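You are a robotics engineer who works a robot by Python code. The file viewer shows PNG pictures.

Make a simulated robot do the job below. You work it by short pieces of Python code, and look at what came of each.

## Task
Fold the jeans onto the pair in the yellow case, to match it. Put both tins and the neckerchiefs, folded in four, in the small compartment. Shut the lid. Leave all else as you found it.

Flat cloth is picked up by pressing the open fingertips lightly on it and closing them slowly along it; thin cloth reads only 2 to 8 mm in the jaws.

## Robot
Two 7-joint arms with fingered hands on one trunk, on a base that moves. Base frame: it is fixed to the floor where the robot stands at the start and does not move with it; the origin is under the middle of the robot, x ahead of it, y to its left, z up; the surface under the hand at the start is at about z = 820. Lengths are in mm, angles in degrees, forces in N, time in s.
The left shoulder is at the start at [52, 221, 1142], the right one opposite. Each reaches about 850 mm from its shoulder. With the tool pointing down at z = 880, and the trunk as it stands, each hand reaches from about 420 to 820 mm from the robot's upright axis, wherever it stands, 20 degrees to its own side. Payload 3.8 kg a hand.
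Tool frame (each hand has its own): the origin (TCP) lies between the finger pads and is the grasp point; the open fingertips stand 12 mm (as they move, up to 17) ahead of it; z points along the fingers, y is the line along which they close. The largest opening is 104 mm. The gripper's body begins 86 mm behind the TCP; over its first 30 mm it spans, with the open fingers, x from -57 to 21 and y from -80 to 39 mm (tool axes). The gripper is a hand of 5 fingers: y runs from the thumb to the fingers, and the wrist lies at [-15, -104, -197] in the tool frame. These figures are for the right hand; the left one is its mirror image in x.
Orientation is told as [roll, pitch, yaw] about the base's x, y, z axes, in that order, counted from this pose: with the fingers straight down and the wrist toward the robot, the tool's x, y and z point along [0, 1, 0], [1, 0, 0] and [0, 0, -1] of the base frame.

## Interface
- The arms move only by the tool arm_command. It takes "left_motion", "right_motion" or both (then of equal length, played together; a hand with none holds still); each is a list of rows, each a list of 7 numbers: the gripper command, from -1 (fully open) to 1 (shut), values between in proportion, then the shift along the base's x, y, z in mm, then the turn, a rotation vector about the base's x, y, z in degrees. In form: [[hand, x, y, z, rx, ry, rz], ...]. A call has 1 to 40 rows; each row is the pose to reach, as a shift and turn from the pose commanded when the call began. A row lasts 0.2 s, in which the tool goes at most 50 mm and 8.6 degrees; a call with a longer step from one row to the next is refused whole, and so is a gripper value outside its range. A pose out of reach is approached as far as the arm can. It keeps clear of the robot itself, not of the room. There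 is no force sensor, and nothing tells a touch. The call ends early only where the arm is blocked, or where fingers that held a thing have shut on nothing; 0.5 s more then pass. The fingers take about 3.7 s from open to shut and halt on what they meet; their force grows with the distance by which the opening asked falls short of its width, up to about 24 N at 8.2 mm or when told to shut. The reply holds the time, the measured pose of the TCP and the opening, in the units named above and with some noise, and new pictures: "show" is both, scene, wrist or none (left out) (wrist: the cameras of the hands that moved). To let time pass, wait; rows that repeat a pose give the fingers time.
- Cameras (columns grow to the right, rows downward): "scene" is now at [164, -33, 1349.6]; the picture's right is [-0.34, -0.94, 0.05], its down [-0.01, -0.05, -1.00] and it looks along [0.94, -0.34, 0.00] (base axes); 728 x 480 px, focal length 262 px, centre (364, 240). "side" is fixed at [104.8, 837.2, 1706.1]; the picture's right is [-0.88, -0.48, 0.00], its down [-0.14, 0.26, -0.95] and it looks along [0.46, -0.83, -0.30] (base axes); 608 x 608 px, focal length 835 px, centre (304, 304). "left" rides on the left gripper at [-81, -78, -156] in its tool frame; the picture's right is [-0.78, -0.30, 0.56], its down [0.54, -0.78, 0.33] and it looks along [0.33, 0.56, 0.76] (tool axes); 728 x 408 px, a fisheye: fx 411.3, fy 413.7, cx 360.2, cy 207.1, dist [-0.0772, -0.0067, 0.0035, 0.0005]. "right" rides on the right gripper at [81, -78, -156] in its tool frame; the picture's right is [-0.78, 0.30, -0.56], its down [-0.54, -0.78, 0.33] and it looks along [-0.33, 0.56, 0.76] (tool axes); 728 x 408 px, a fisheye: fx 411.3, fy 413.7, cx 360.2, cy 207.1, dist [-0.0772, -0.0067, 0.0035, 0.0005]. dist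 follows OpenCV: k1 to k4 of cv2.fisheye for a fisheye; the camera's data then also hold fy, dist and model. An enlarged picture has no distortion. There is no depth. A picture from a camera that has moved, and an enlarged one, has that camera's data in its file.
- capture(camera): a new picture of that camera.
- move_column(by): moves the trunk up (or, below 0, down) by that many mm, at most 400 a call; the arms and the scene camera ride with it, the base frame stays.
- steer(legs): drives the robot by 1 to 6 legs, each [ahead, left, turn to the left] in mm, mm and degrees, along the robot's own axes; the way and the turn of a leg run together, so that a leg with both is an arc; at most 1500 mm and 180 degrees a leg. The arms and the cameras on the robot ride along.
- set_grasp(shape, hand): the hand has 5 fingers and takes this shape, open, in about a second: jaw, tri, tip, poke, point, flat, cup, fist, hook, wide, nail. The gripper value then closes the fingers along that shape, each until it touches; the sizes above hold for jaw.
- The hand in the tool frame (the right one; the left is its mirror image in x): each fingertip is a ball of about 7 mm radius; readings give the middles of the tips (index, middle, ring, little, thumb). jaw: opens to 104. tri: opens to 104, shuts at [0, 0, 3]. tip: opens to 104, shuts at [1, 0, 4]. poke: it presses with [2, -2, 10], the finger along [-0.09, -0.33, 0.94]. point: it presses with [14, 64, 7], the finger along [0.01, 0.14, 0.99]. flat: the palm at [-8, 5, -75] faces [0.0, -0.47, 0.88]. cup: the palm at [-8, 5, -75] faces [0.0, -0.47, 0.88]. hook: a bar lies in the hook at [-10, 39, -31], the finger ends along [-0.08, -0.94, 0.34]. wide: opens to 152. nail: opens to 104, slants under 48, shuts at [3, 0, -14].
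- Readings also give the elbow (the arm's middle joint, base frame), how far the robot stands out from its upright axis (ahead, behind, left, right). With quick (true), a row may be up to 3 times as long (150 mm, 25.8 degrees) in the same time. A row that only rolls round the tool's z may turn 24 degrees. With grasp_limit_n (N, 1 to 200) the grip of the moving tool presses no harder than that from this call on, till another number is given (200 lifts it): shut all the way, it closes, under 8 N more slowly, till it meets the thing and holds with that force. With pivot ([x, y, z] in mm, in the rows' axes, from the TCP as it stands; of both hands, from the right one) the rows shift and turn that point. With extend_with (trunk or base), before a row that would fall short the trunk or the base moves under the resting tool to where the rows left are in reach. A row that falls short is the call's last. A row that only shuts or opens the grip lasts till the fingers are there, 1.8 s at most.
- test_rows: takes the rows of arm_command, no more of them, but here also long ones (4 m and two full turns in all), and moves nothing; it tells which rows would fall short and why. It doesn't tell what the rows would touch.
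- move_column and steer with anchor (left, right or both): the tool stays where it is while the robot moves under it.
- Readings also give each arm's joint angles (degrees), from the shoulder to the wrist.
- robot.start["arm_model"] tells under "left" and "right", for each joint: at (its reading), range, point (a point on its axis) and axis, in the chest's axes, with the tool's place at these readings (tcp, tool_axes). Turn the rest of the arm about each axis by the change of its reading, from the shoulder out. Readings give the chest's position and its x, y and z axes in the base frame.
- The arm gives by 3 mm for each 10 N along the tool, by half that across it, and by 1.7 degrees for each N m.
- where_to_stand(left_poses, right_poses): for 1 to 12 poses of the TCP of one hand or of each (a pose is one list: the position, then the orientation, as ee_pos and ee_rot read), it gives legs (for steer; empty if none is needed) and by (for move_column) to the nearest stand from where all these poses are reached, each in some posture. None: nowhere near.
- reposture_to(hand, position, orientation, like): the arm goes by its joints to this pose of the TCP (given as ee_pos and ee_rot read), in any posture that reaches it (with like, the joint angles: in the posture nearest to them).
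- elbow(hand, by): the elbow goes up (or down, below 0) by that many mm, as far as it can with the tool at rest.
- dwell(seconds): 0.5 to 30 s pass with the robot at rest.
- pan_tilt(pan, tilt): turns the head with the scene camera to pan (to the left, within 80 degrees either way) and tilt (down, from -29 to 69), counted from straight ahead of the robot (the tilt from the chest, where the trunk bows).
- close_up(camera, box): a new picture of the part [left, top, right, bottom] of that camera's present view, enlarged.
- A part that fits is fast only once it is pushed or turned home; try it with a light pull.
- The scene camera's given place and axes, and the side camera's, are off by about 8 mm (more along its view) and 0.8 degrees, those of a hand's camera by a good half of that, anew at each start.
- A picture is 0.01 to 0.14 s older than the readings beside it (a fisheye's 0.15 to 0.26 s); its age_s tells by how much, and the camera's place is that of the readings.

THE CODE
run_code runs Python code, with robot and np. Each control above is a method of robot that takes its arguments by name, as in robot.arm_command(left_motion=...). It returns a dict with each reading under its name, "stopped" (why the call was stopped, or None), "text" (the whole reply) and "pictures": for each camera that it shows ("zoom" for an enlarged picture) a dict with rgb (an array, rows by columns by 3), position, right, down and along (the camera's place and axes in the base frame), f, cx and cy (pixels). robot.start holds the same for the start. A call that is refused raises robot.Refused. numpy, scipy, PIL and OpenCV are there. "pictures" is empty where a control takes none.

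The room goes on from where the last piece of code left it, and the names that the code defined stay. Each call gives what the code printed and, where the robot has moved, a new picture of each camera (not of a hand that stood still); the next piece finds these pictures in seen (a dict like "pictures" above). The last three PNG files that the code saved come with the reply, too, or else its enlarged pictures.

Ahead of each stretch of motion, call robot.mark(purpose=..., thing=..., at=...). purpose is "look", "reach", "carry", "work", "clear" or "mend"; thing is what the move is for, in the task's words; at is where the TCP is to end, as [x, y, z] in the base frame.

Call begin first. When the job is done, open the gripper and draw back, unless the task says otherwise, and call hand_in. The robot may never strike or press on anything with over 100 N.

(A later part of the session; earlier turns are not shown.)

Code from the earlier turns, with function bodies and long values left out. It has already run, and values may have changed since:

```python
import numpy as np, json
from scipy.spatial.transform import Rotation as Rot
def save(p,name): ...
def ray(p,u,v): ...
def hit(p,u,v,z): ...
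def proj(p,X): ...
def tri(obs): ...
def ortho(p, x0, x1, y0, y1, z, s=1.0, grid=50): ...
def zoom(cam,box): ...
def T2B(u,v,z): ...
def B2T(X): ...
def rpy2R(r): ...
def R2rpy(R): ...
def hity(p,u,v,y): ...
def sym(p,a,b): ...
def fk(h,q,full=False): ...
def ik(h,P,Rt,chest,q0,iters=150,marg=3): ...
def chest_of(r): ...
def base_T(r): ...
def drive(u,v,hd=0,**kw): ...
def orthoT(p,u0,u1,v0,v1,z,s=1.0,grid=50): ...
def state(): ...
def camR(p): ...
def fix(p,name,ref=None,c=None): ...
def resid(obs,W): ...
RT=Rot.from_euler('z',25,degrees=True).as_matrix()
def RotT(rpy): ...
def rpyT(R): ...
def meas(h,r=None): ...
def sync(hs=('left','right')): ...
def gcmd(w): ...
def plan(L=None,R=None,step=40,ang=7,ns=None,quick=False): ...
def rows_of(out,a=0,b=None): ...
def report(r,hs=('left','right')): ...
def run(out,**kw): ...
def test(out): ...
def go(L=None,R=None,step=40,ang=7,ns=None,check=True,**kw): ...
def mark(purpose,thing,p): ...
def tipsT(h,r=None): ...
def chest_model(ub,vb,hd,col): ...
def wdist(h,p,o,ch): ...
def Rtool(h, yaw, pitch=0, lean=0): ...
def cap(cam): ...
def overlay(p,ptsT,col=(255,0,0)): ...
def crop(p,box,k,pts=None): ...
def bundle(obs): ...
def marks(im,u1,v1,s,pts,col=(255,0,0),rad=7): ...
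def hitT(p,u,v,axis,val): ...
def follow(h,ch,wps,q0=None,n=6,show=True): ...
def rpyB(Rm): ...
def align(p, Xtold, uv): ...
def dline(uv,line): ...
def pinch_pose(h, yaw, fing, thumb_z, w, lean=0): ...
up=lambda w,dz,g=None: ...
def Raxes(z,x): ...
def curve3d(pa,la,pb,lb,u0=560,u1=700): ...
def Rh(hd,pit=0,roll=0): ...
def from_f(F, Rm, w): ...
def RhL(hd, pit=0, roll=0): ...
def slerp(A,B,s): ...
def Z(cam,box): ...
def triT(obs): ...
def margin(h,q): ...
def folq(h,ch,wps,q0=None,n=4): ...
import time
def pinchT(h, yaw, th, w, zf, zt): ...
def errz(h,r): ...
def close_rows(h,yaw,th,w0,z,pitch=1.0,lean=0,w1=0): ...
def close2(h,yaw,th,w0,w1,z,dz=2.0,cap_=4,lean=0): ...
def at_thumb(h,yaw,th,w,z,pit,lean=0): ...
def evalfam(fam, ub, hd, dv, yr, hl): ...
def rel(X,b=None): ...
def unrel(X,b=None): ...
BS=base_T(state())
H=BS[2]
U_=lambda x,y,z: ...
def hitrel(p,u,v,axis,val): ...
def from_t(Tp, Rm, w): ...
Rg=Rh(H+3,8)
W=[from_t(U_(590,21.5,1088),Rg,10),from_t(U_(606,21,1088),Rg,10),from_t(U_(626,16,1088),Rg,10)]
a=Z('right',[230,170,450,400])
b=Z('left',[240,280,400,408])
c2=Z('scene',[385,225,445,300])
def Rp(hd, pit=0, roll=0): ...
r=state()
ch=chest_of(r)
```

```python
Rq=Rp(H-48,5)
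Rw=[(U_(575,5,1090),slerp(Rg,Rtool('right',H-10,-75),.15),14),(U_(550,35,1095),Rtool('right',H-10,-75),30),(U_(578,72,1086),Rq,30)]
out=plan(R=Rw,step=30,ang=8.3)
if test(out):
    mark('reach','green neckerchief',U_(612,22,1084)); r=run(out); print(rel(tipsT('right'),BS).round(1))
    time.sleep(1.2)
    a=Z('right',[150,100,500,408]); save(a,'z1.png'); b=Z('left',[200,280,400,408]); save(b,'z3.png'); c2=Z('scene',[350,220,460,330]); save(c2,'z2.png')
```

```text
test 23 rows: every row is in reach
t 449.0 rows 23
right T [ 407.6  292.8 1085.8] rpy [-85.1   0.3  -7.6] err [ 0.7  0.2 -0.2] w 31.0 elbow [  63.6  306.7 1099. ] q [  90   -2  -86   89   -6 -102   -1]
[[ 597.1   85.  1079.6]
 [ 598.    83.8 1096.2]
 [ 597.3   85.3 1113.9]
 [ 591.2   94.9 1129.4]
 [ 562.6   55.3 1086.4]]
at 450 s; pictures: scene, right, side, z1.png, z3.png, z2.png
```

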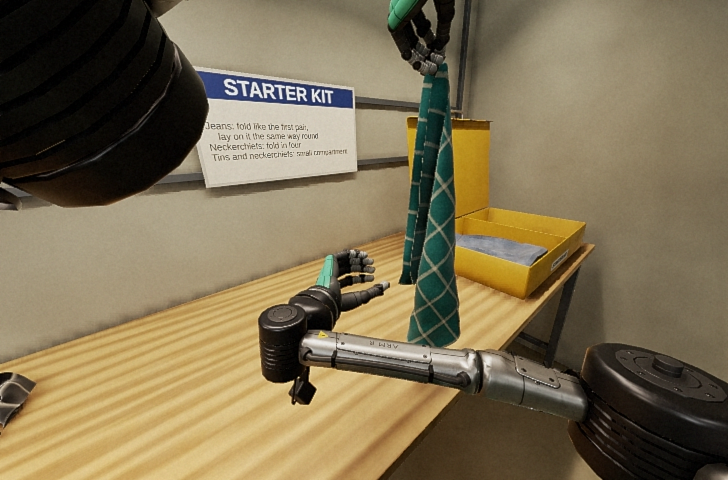

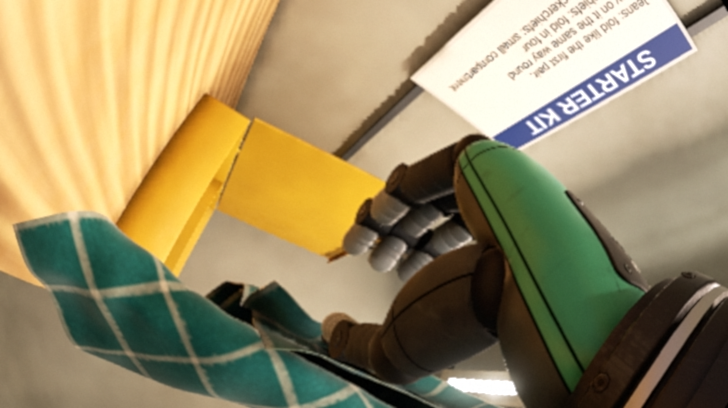

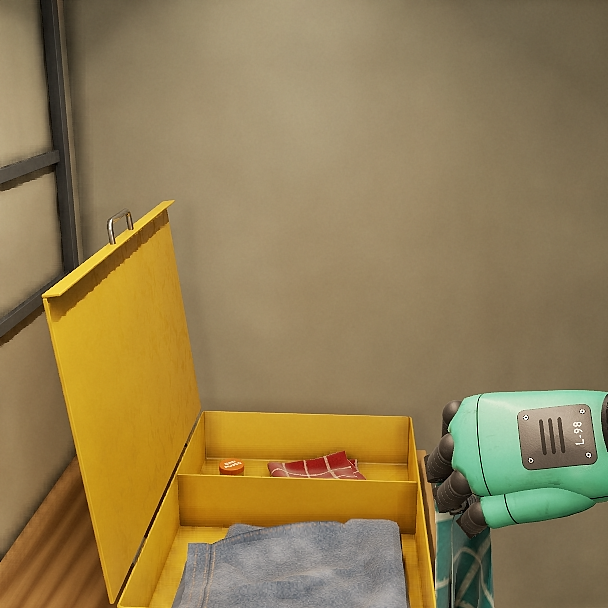

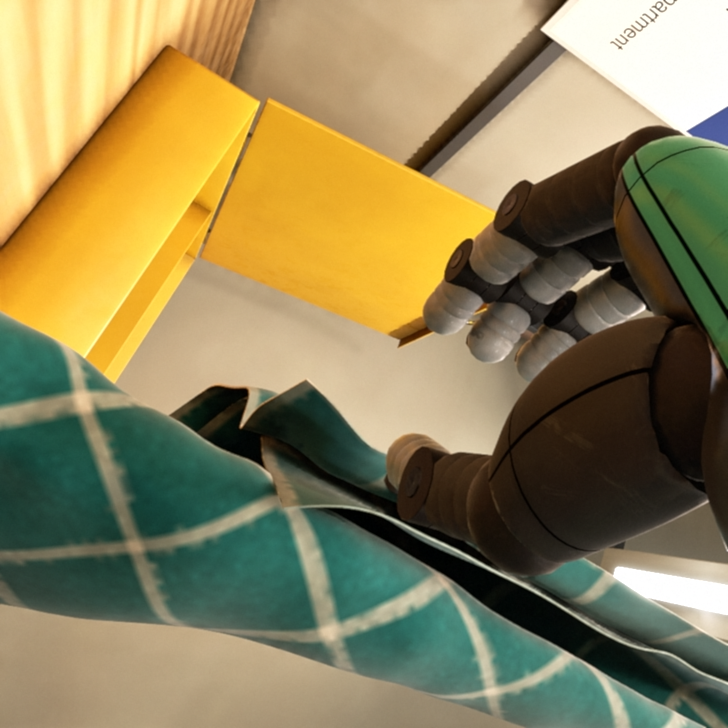

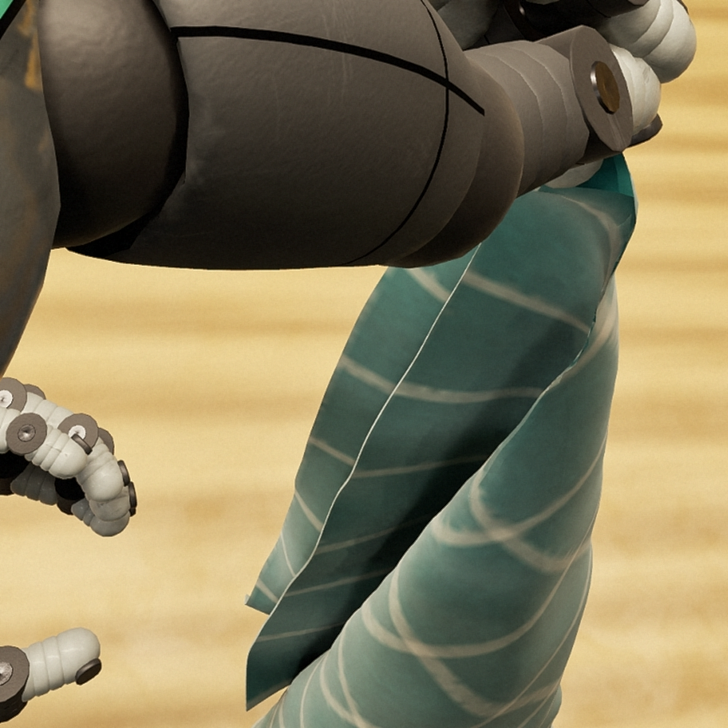

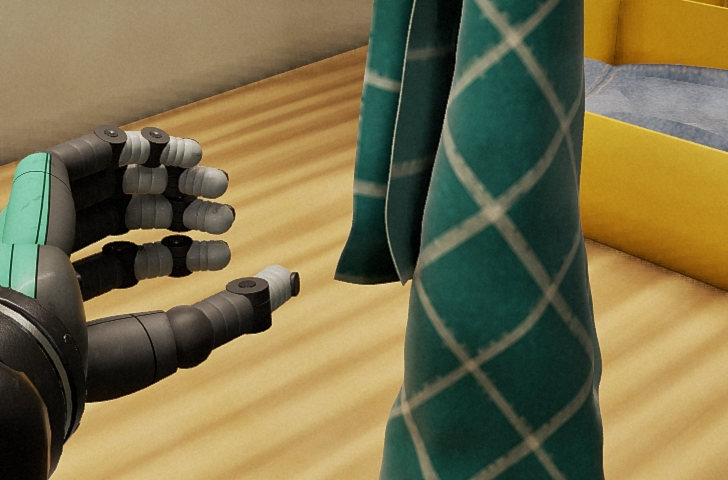

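```python
for nm,obs in [('c2',[(a,307,380),(b,246,602),(c2,335,278)]),('c1',[(a,283,507),(b,246,709),(c2,404,286)]),('c2ab',[(a,307,380),(c2,335,278)])]:
    X,e=triT(obs); print(nm,rel(X,BS).round(1),e)
for uv in [(307,380),(270,402),(240,428),(250,388),(215,385),(172,414),(283,507),(262,437)]: print(uv,hitrel(a,*uv,2,1061).round())
print('edge2',rel(curve3d(c2,[(343,255),(352,225),(354,185)],a,[(307,380),(335,410),(360,440),(390,465),(430,490)],330,480),BS).round(1))
print('edge1',rel(curve3d(c2,[(395,262),(387,225),(388,185)],a,[(283,507),(340,507),(400,525),(460,555)],330,480),BS).round(1))
for i,uv in [(4,(415,455)),(0,(447,308))]: print(proj(a,T2B(*tipsT('right')[i])).round(),uv)
print(proj(c2,T2B(*tipsT('right')[4])).round())
```

```text
c2 [[ 613.1   32.4 1060.3]] [2.6 1.4 1.2]
c1 [[ 590.5    3.6 1071.8]] [2.1 0.2 2.1]
c2ab [[ 613.7   33.  1060.4]] [1.9 1.9]
(307, 380) [ 612.   36. 1061.]
(270, 402) [ 647.    2. 1061.]
(240, 428) [ 672.  -30. 1061.]
(250, 388) [ 716.  -37. 1061.]
(215, 385) [ 892. -152. 1061.]
(172, 414) [1190. -398. 1061.]
(283, 507) [ 551.   36. 1061.]
(262, 437) [ 621.    4. 1061.]
edge2 [[ 624.4   28.6 1065.     0. ]
 [ 615.9   24.7 1084.7    0. ]
 [ 607.4   24.  1108.1    0.2]]
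edge1 [[ 594.7    5.9 1079.1    0.6]
 [ 598.     9.7 1094.7    0.2]
 [ 601.7    9.8 1111.5    0.1]]
[[415. 463.]] (415, 455)
[[445. 306.]] (447, 308)
[[271. 278.]]
at 450 s; pictures: none, as the robot has not moved
```

```python
nd=lambda n,d,z: U_(n*.743+d*.669,n*.669-d*.743,z)
W=[from_t(nd(464,374,1083),Rq,22),from_t(nd(465,412,1083),Rq,22)]
r=go(R=W,step=[14,9]); print(rel(tipsT('right'),BS).round(1))
time.sleep(0.6)
a=Z('right',[220,170,450,400]); save(a,'z1.png'); b=Z('left',[230,330,330,408]); save(b,'z3.png'); c2=Z('scene',[375,240,445,310]); save(c2,'z2.png')
```

```text
test 8 rows: every row is in reach
t 451.7 rows 8
right T [ 403.2  217.1 1083.8] rpy [-84.9   0.1  -7.5] err [0.4 0.2 0.1] w 22.3 elbow [  31.4  275.5 1096.6] q [ 89   7 -84  89  -6 -93  -1]
[[ 648.9   30.  1077.7]
 [ 649.3   28.9 1093.8]
 [ 648.4   31.  1111.2]
 [ 644.2   40.4 1127.8]
 [ 621.4    5.2 1083.3]]
at 452 s; pictures: scene, right, side, z1.png, z3.png, z2.png
```

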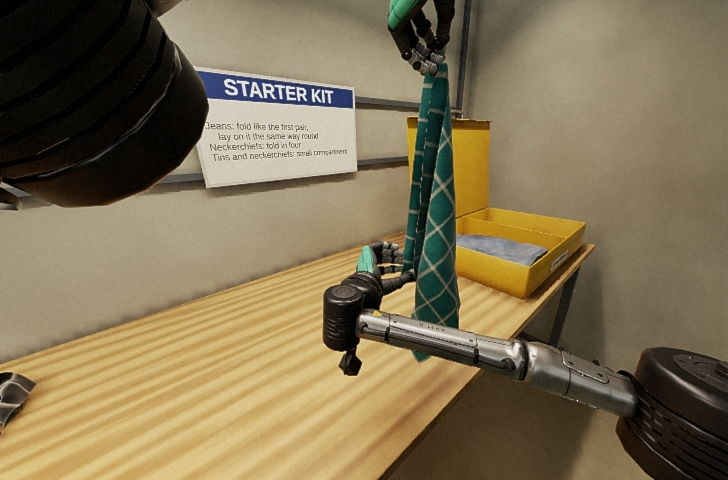

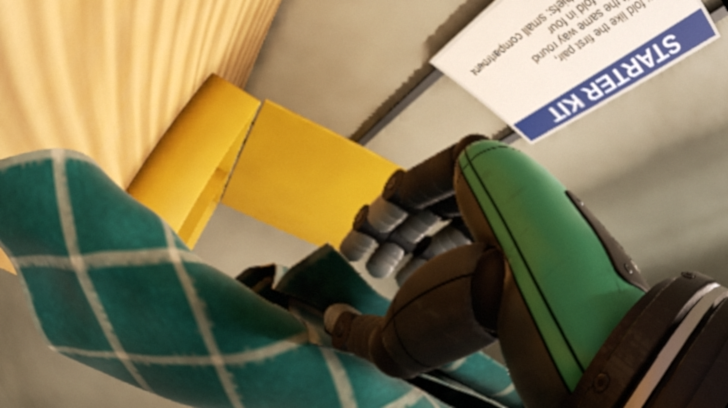

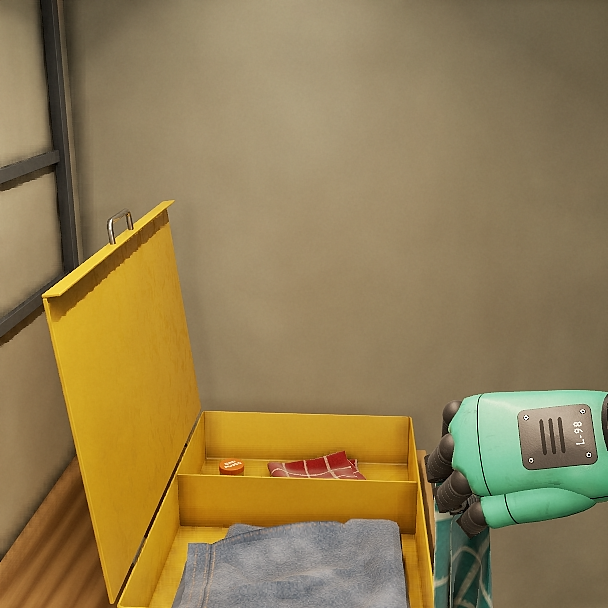

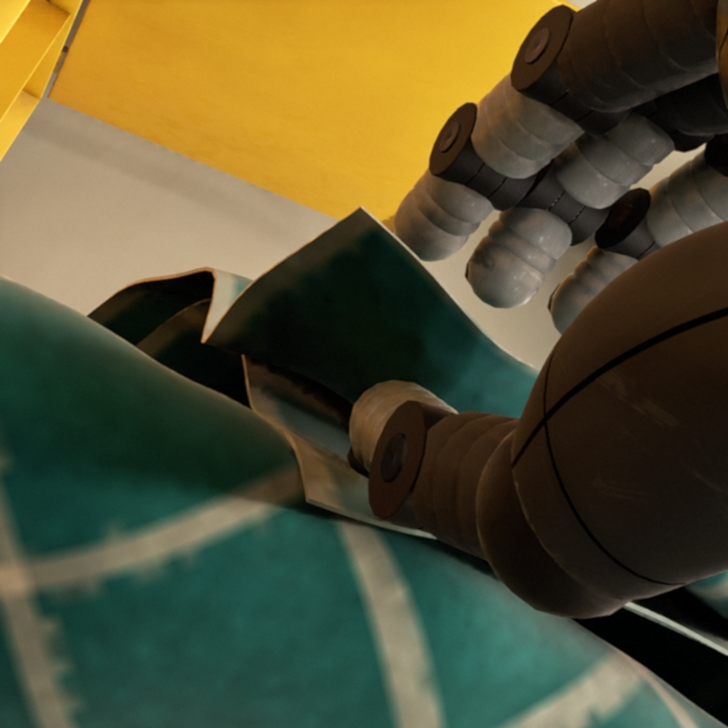

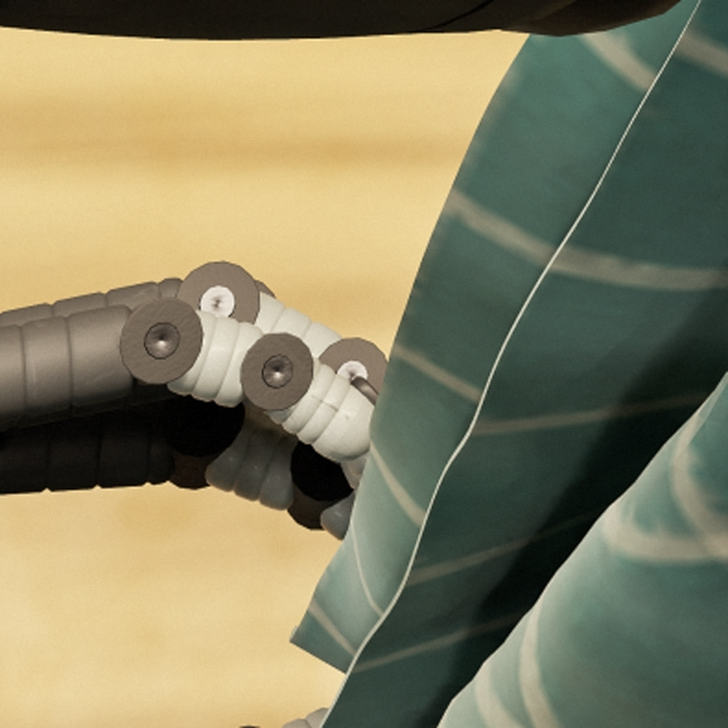

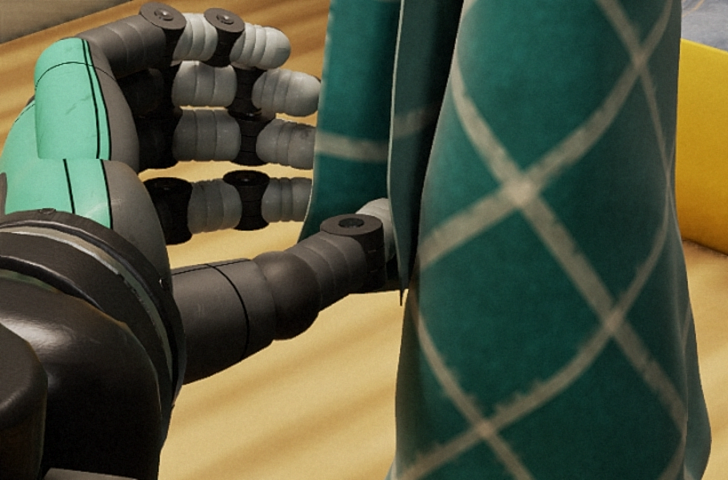

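```python
W=[from_t(nd(468,413,1083),Rq,0),(None,None,0)]
r=go(R=W,ns=[5,4],check=False,grasp_limit_n=15); print(r['right_fingertips'],r['right_width'])
a=Z('right',[220,170,450,400]); save(a,'z1.png')
ch=chest_of(state()); QN={h:r[h+'_joint angles'] for h in('left','right')}
```

```text
t 455.2 rows 9
right T [ 395.1  217.4 1083.4] rpy [-84.9   0.1  -7.5] err [ 0.3  0.4 -0.3] w 0.0 elbow [  26.   271.5 1095.9] q [ 89   8 -84  91  -6 -94  -1]
[[9.8, 2.3, 4.6], [-9.8, 2.3, 5.2], [-28.0, 0.1, 0.4], [-43.1, 2.1, -12.6], [-0.7, -5.2, 3.2]] 0.0
at 456 s; pictures: scene, right, side, z1.png
```

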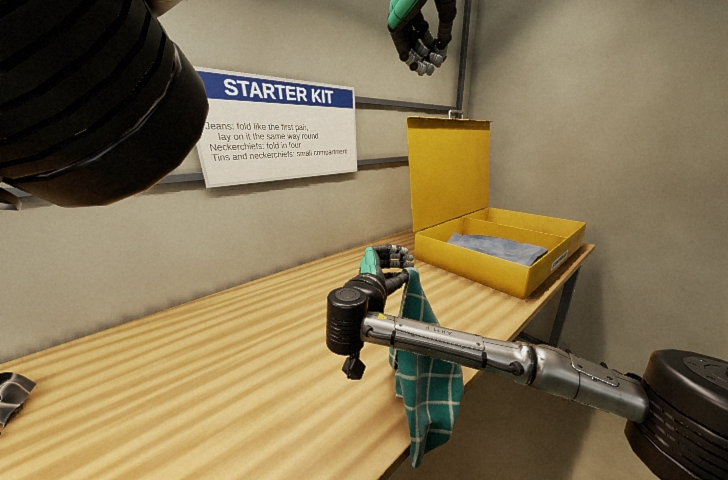

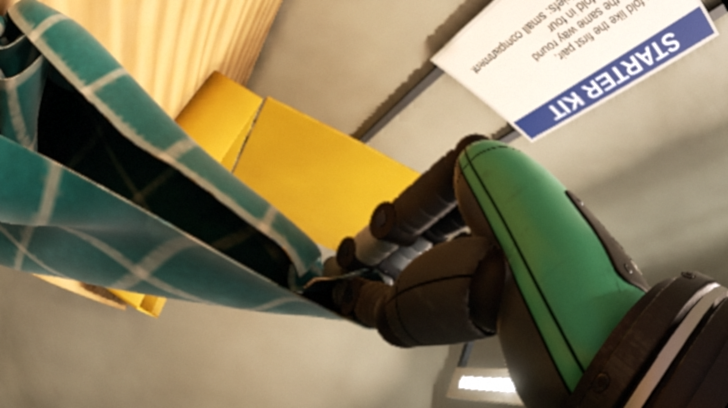

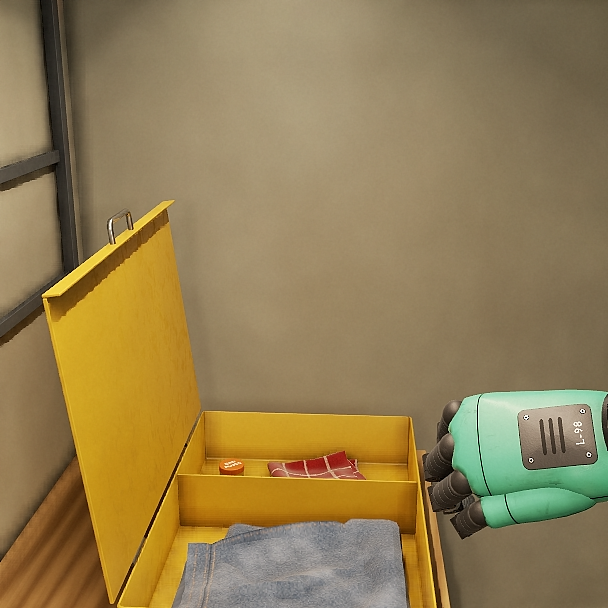

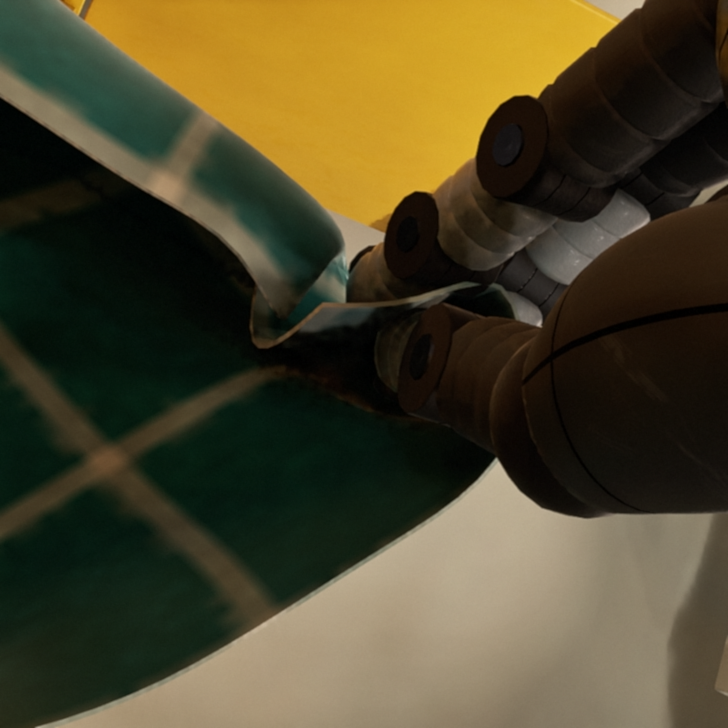

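```python
Lw=[(U_(600,120,1420),RhL(H-35,30,5),20),(U_(530,260,1330),RhL(H-45,15,0),36),(U_(500,280,1250),RhL(H-50,8,0),36)]
Rw=[(U_(625,-10,1160),slerp(Rq,Rtool('right',H-10,-70),.5),0),(U_(605,-50,1290),Rtool('right',H-10,-65),0),(U_(575,-80,1425),Rtool('right',H-5,-45),0)]
mark('mend','green neckerchief',Rw[-1][0])
r=go(Lw,Rw,step=28,ang=8); print(r['right_fingertips'])
time.sleep(2)
c1=Z('scene',[420,20,540,200]); save(c1,'z1.png'); c2=Z('scene',[400,190,550,400]); save(c2,'z2.png')
```

```text
test 19 rows: every row is in reach
t 461.4 rows 19
left T [ 513.5  486.6 1250.4] rpy [-82.    0.2  -9.3] err [-0.9 -0.4  0.4] w 36.0 elbow [ 389.8  992.2 1125. ] q [132 101 -96 134  65 -38 122]
right T [ 289.5  196.1 1424.7] rpy [  0.  -45.2 -54.5] err [ 0.2 -0.  -0.3] w 0.0 elbow [ -11.9  256.1 1225.1] q [ 110   13  -39   89   19 -100   38]
[[9.8, 2.3, 4.6], [-11.6, 0.4, 5.3], [-28.0, 0.1, 0.4], [-43.1, 2.1, -12.6], [0.5, -4.0, 3.3]]
at 465 s; pictures: scene, right, left, side, z1.png, z2.png
```

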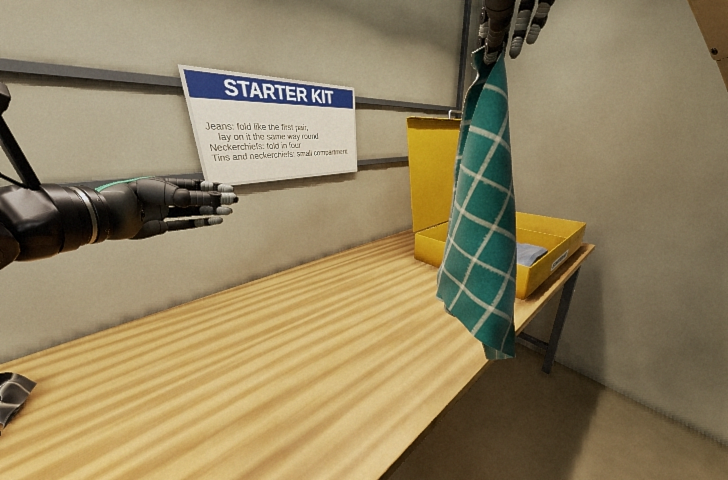

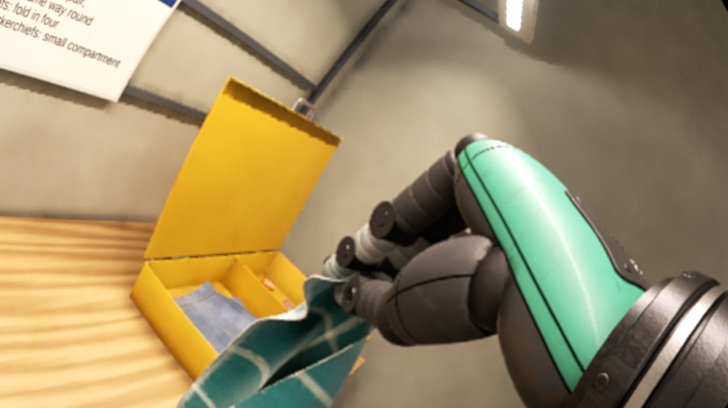

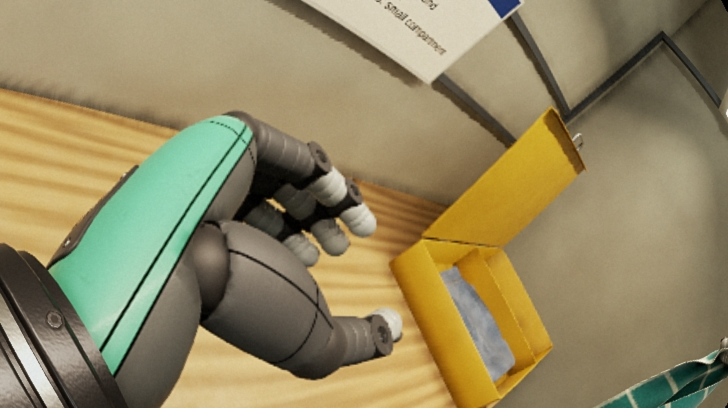

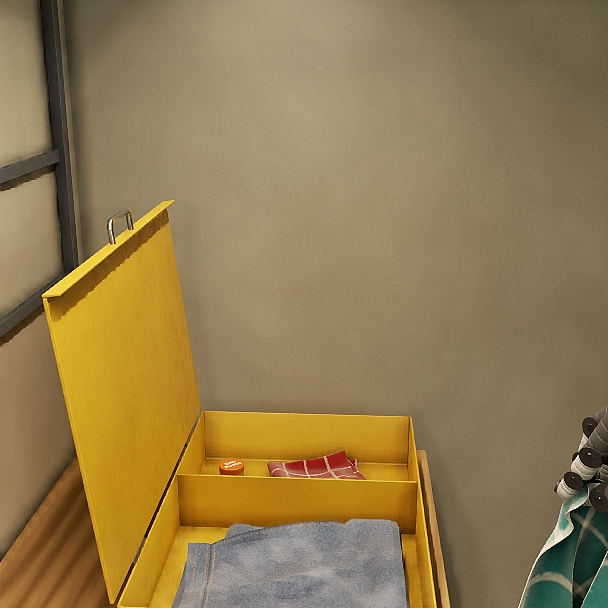

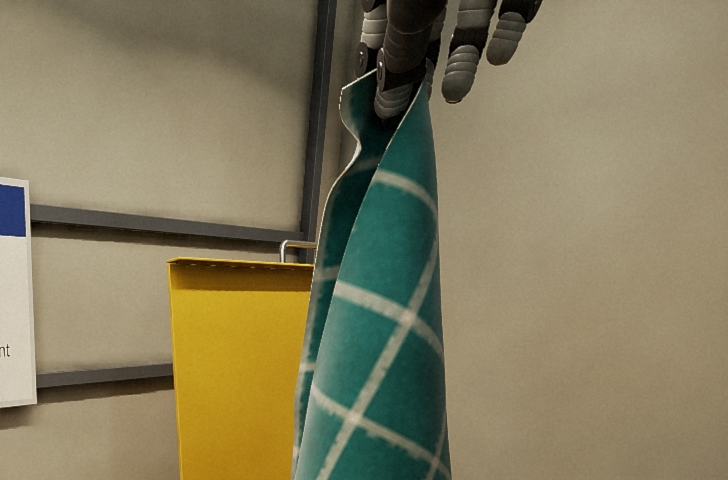

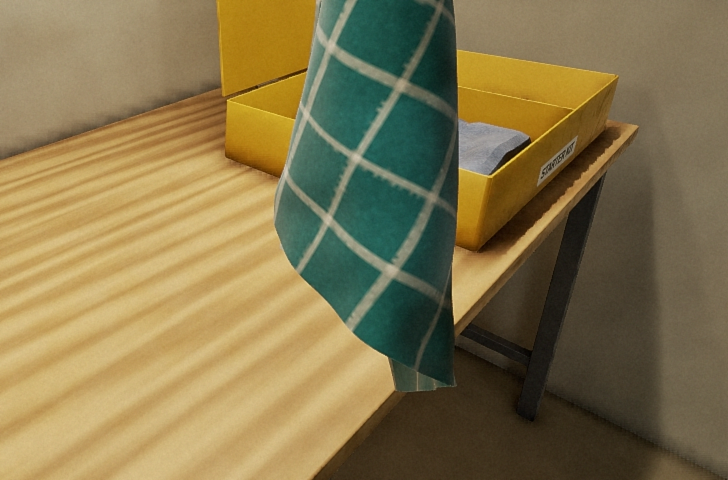

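```python
r=go(R=[(U_(570,-70,1425),Rtool('right',H+80,-45),0)],ang=7)
time.sleep(2)
c1=Z('scene',[410,20,530,200]); save(c1,'z1.png'); c2=Z('scene',[390,190,540,400]); save(c2,'z2.png')
```

```text
test 13 rows: every row is in reach
t 470.8 rows 13
right T [ 294.3  207.  1424.9] rpy [  0.1 -45.   30.4] err [ 0.6  0.6 -0.1] w 0.0 elbow [  -8.   266.6 1245.1] q [113   9  -6  39  87 -93 -36]
at 474 s; pictures: scene, right, side, z1.png, z2.png
```

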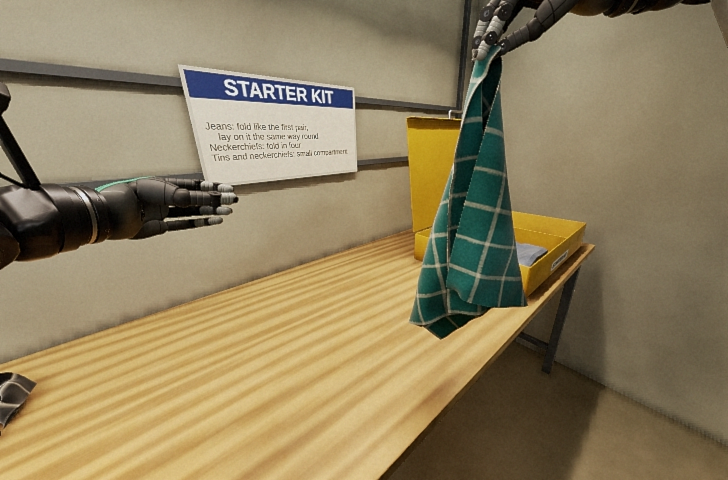

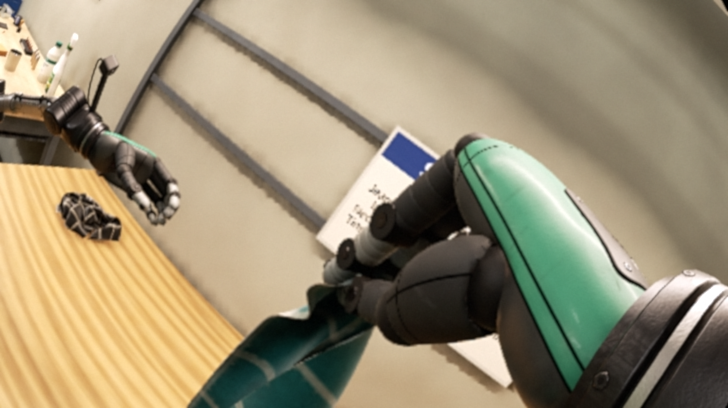

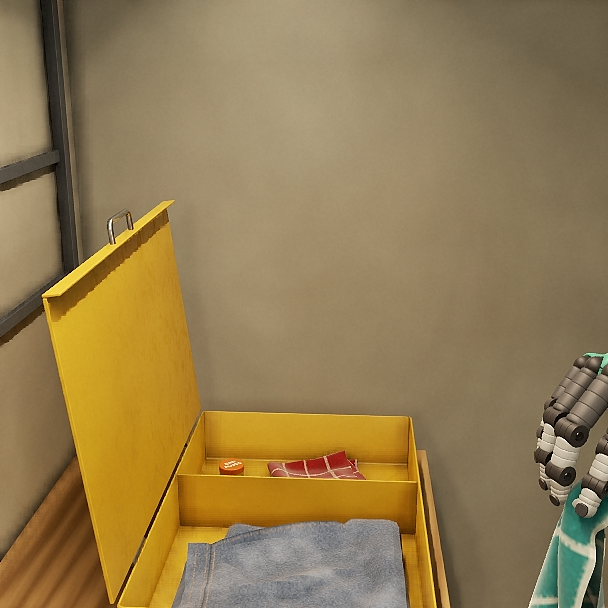

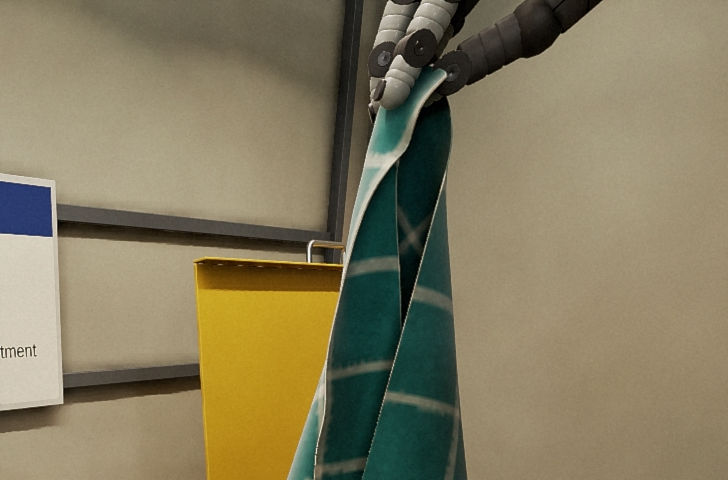

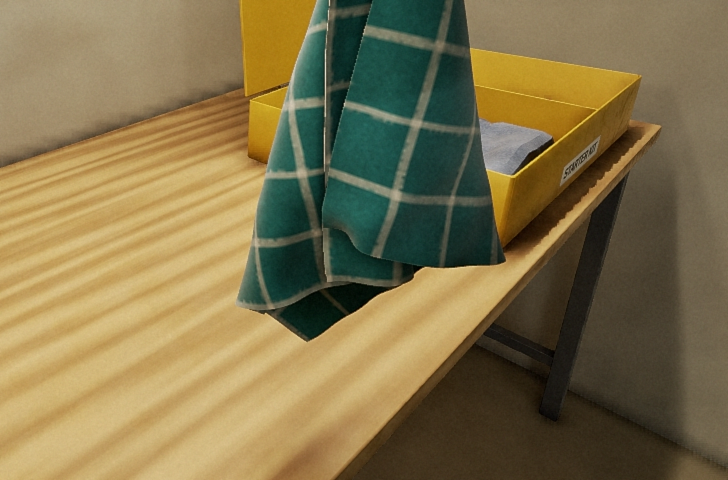

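```python
mark('reach','green neckerchief',U_(540,-40,1085))
r=go(L=[(U_(500,110,1110),RhL(H-75,10,0),30)],step=30)
time.sleep(2)
c2=Z('scene',[390,190,540,370]); save(c2,'z2.png'); b=cap('left'); save(b,'l.png')
```

```text
test 8 rows: every row is in reach
t 476.5 rows 8
left T [ 383.9  375.8 1109.5] rpy [-80.1   0.1 -34.5] err [-1.3 -0.8 -0.5] w 29.4 elbow [ 439.9  924.6 1149. ] q [ 113   83 -108  134   18  -14  157]
at 478 s; pictures: scene, left, side, z2.png, l.png
```

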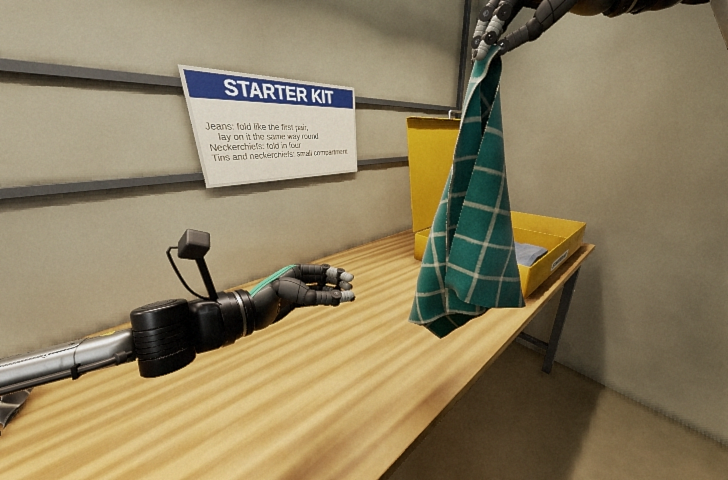

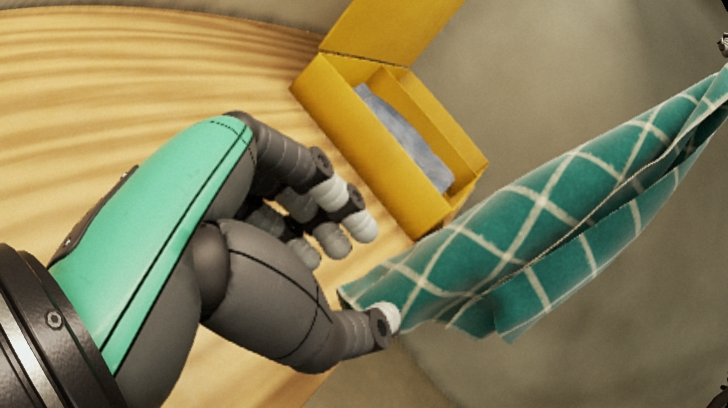

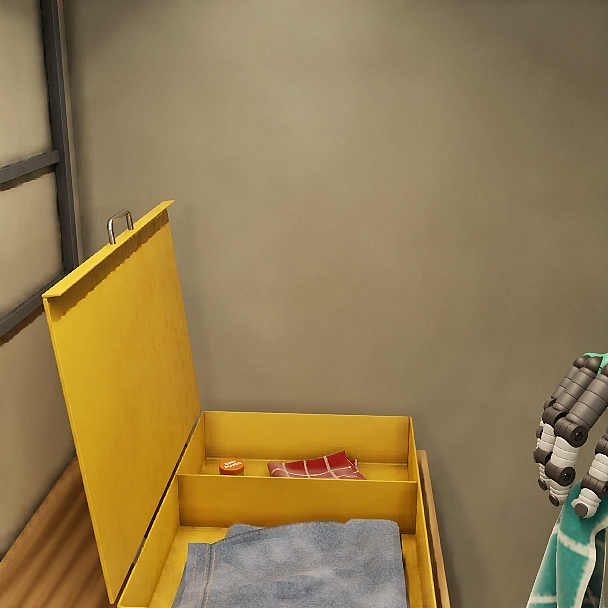

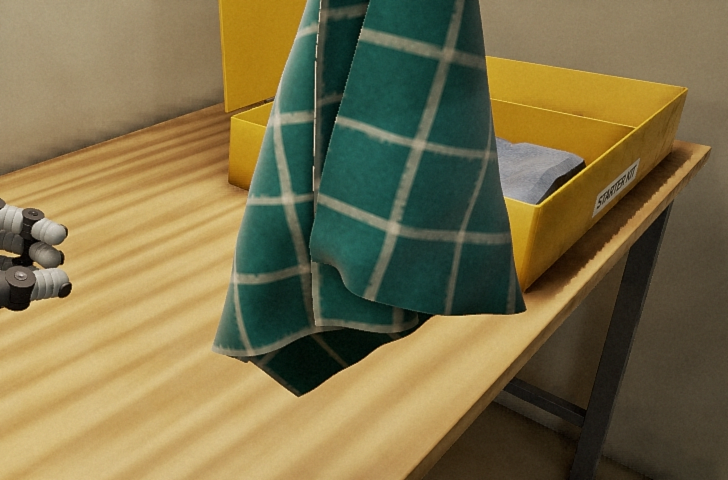

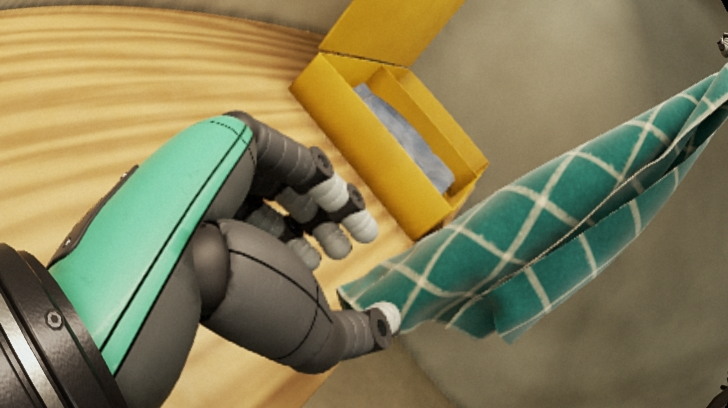

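```python
b=Z('left',[420,180,640,370]); save(b,'z1.png')
c2=Z('scene',[420,220,510,330]); save(c2,'z2.png')
b2=Z('left',[540,40,728,280]); save(b2,'z3.png')
```

```text
at 478 s; pictures: z1.png, z2.png, z3.png
```

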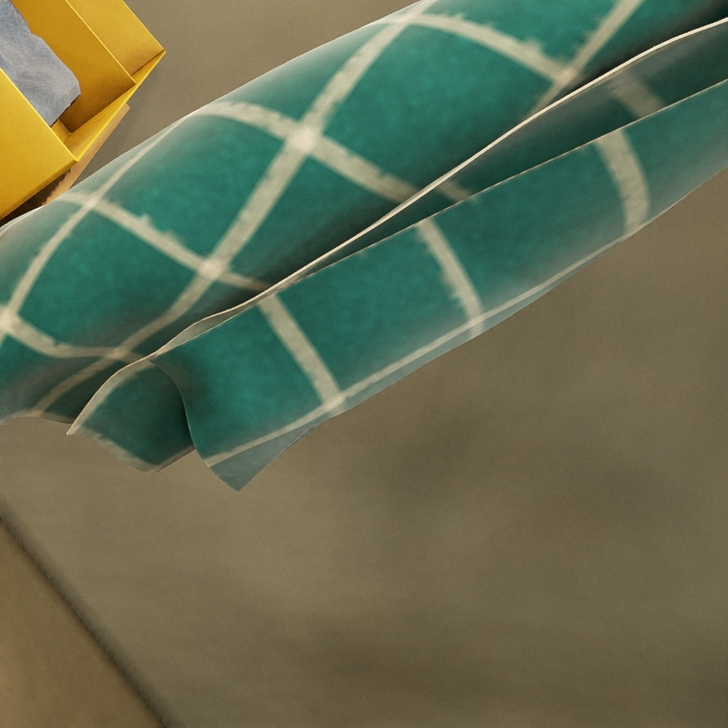

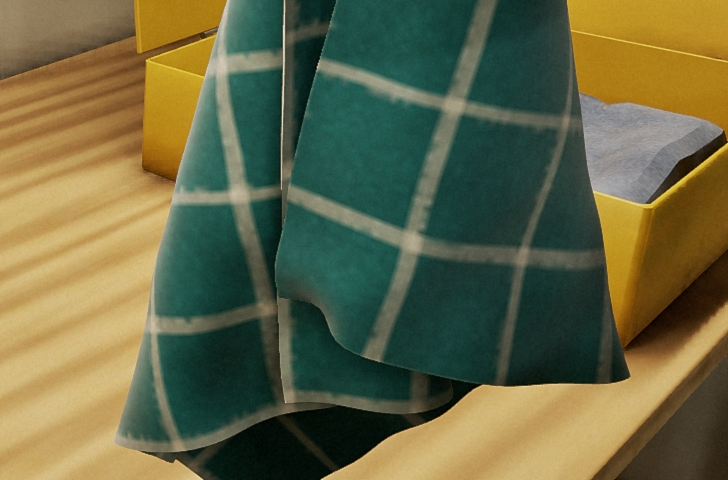

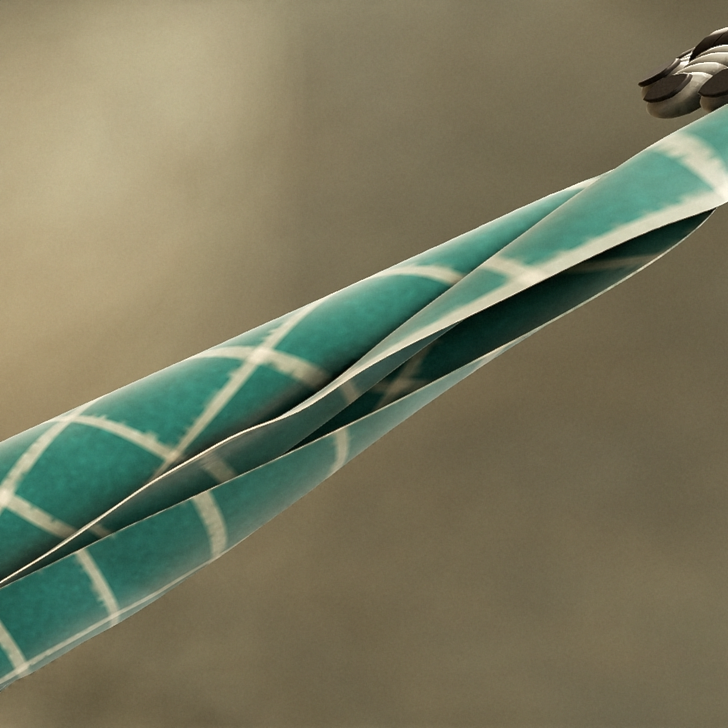

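```python
for nm,u1,u2 in [('F',(153,358),(277,296)),('G',(68,434),(285,403)),('G l1',(153,470),(420,412)),('F l1',(258,297),(290,190)),('F bot',(205,462),(372,358)),('body X',(120,355),(267,310)),('body X2',(213,268),(237,195)),('body bot',(35,415),(280,412)),('body X3',(5,322),(157,325)),('G edge',(425,190),(286,45))]:
    X,e=triT([(b,*u1),(c2,*u2)]); print(nm,rel(X,BS).round(1),e)
print(rel(curve3d(c2,[(283,380),(280,340),(279,310),(281,230),(283,150)],b,[(68,434),(90,400),(120,372),(155,355),(200,322),(250,300),(330,252),(425,190)],250,420),BS).round(1))
print(rel(B2T(b['position']),BS),rel(B2T(c2['position']),BS))
```

```text
F [[ 554.2  -47.1 1090.3]] [0.2 0.2]
G [[ 548.8  -52.6 1046.2]] [0.6 0.6]
G l1 [[ 546.8 -101.2 1048.6]] [0.1 0.1]
F l1 [[ 555.6  -48.6 1132.5]] [1.5 1.5]
F bot [[ 529.1  -77.4 1081.2]] [0.8 0.8]
body X [[ 560.4  -44.8 1080.2]] [0.4 0.4]
body X2 [[ 560.6  -30.6 1128.4]] [0.4 0.4]
body bot [[ 562.7  -53.5 1033. ]] [0.2 0.2]
body X3 [[ 567.6   -3.7 1064.9]] [1.3 1.3]
G edge [[ 553.7  -42.7 1190.1]] [0.3 0.3]
[[ 553.   -51.9 1054.4    0.5]
 [ 556.1  -49.9 1070.3    1.1]
 [ 556.1  -48.5 1083.5    0.4]
 [ 555.4  -46.6 1117.9    0.6]
 [ 552.9  -44.5 1151.1    0.3]]
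[[ 386.8  215.4 1211.1]] [[ 160.1   14.9 1317.9]]
at 478 s; pictures: none, as the robot has not moved
```

```python
def from_fL(F,Rm,w): return (tuple(np.array(F,float)-RT.T@Rm@np.array([2.5,w/2+7.7,4.2])),Rm,w)
Rg=RhL(H-45,5,0)
W=[from_fL(U_(535,20,1060),RhL(H-52,6,0),28),from_fL(U_(554,-32,1050),Rg,26)]
r=go(L=W,step=[25,14]); print(rel(tipsT('left'),BS).round(1))
time.sleep(0.6)
b=Z('left',[260,170,500,400]); save(b,'z1.png'); c2=Z('scene',[400,260,490,350]); save(c2,'z2.png')
```

```text
test 10 rows: every row is in reach
t 480.2 rows 10
left T [ 290.8  248.1 1052.8] rpy [-84.8   0.   -4.5] err [-1.1 -0.7 -0.1] w 26.0 elbow [414.2 696.3 987.2] q [ 61  29 -73 124 -22 -80 161]
[[ 554.2  -33.6 1058.1]
 [ 552.5  -32.6 1041.8]
 [ 549.1  -28.4 1025.1]
 [ 542.2  -17.4 1011.3]
 [ 523.8  -61.1 1052.1]]
at 481 s; pictures: scene, left, side, z1.png, z2.png
```

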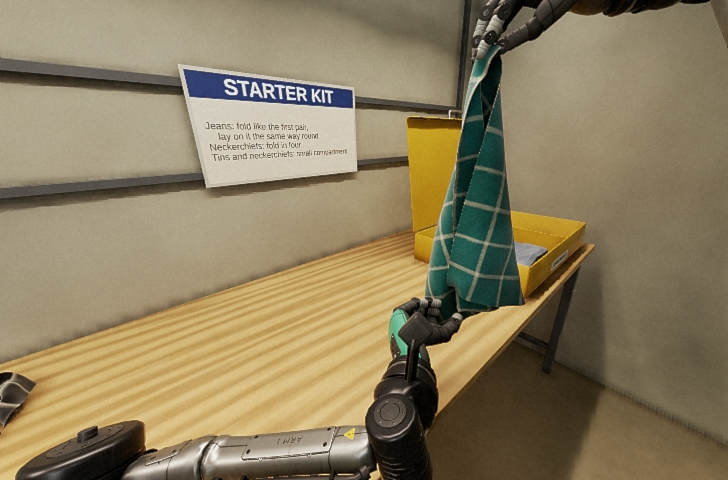

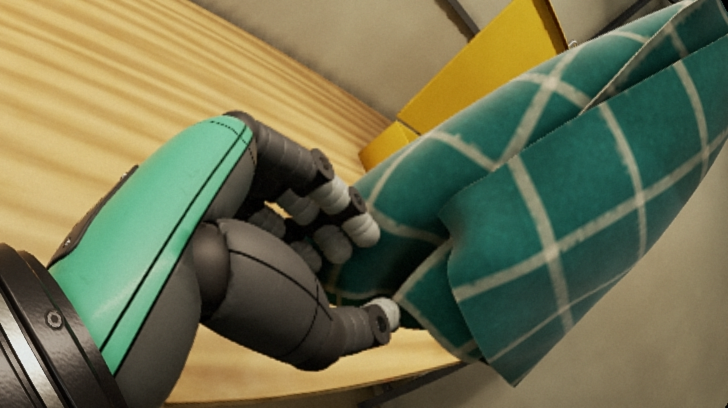

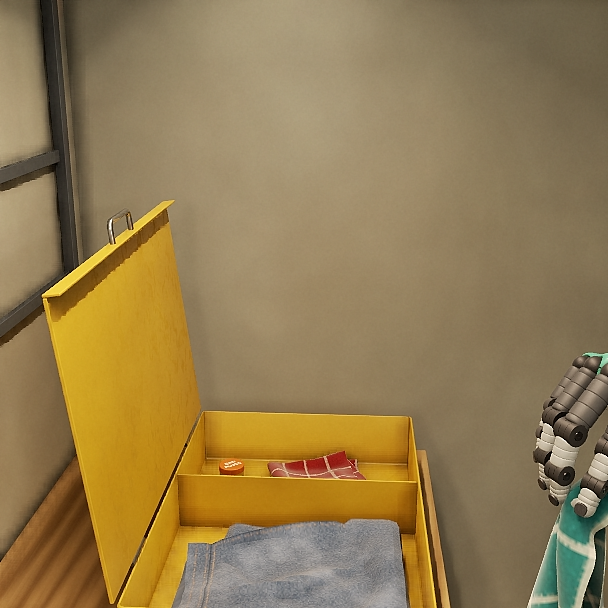

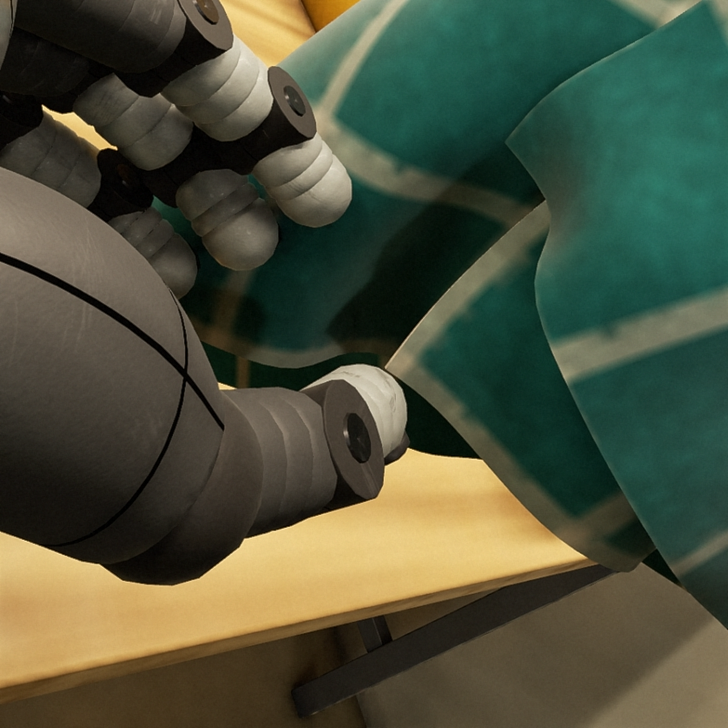

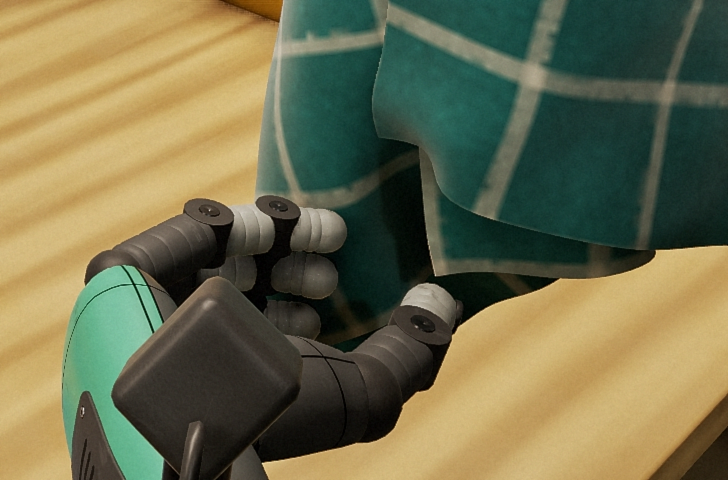

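```python
for nm,u1,u2 in [('F',(506,142),(378,137)),('G',(386,366),(436,275)),('G l1',(575,525),(600,272)),('F bot',(565,375),(484,217)),('body X',(322,140),(298,200)),('thumb',(378,395),(428,308)),('index',(320,195),(322,230))]:
    X,e=triT([(b,*u1),(c2,*u2)]); print(nm,rel(X,BS).round(1),e)
print(rel(curve3d(c2,[(431,250),(426,215),(421,180)],b,[(386,366),(420,320),(460,278),(500,238),(545,200)],230,400),BS).round(1))
```

```text
F [[ 569.2  -52.7 1086.1]] [0.7 0.7]
G [[ 564.6  -74.6 1038.7]] [0. 0.]
G l1 [[ 558.6 -121.4 1049.3]] [1. 1.]
F bot [[ 535.6  -80.3 1079.4]] [0.6 0.6]
body X [[ 579.2  -31.7 1054.1]] [0.6 0.6]
thumb [[ 528.   -64.6 1053.4]] [1.1 1.1]
index [[ 564.  -38. 1053.]] [0.3 0.3]
[[ 568.7  -73.1 1045.4    0.3]
 [ 571.6  -71.  1056.6    0.4]
 [ 572.5  -68.5 1069.     0.3]]
at 481 s; pictures: none, as the robot has not moved
```

```python
Rg=RhL(H-33,5,0)
W=[from_fL(U_(565,-50,1050),Rg,36),from_fL(U_(573,-88,1053),Rg,36)]
r=go(L=W,step=9); print(rel(tipsT('left'),BS).round(1))
time.sleep(0.6)
b=Z('left',[260,170,500,400]); save(b,'z1.png'); c2=Z('scene',[420,260,510,350]); save(c2,'z2.png')
```

```text
test 9 rows: every row is in reach
t 484.1 rows 9
left T [ 254.2  192.5 1054.7] rpy [-84.9  -0.3   7.3] err [-1.8 -0.5 -1.2] w 34.4 elbow [324.5 615.4 951. ] q [ 56   5 -70 106 -36 -90 154]
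[[ 572.3  -90.6 1059.7]
 [ 572.   -89.3 1043.3]
 [ 566.2  -86.2 1026.9]
 [ 556.4  -77.9 1012.8]
 [ 543.1 -133.3 1054.6]]
at 486 s; pictures: scene, left, side, z1.png, z2.png
```

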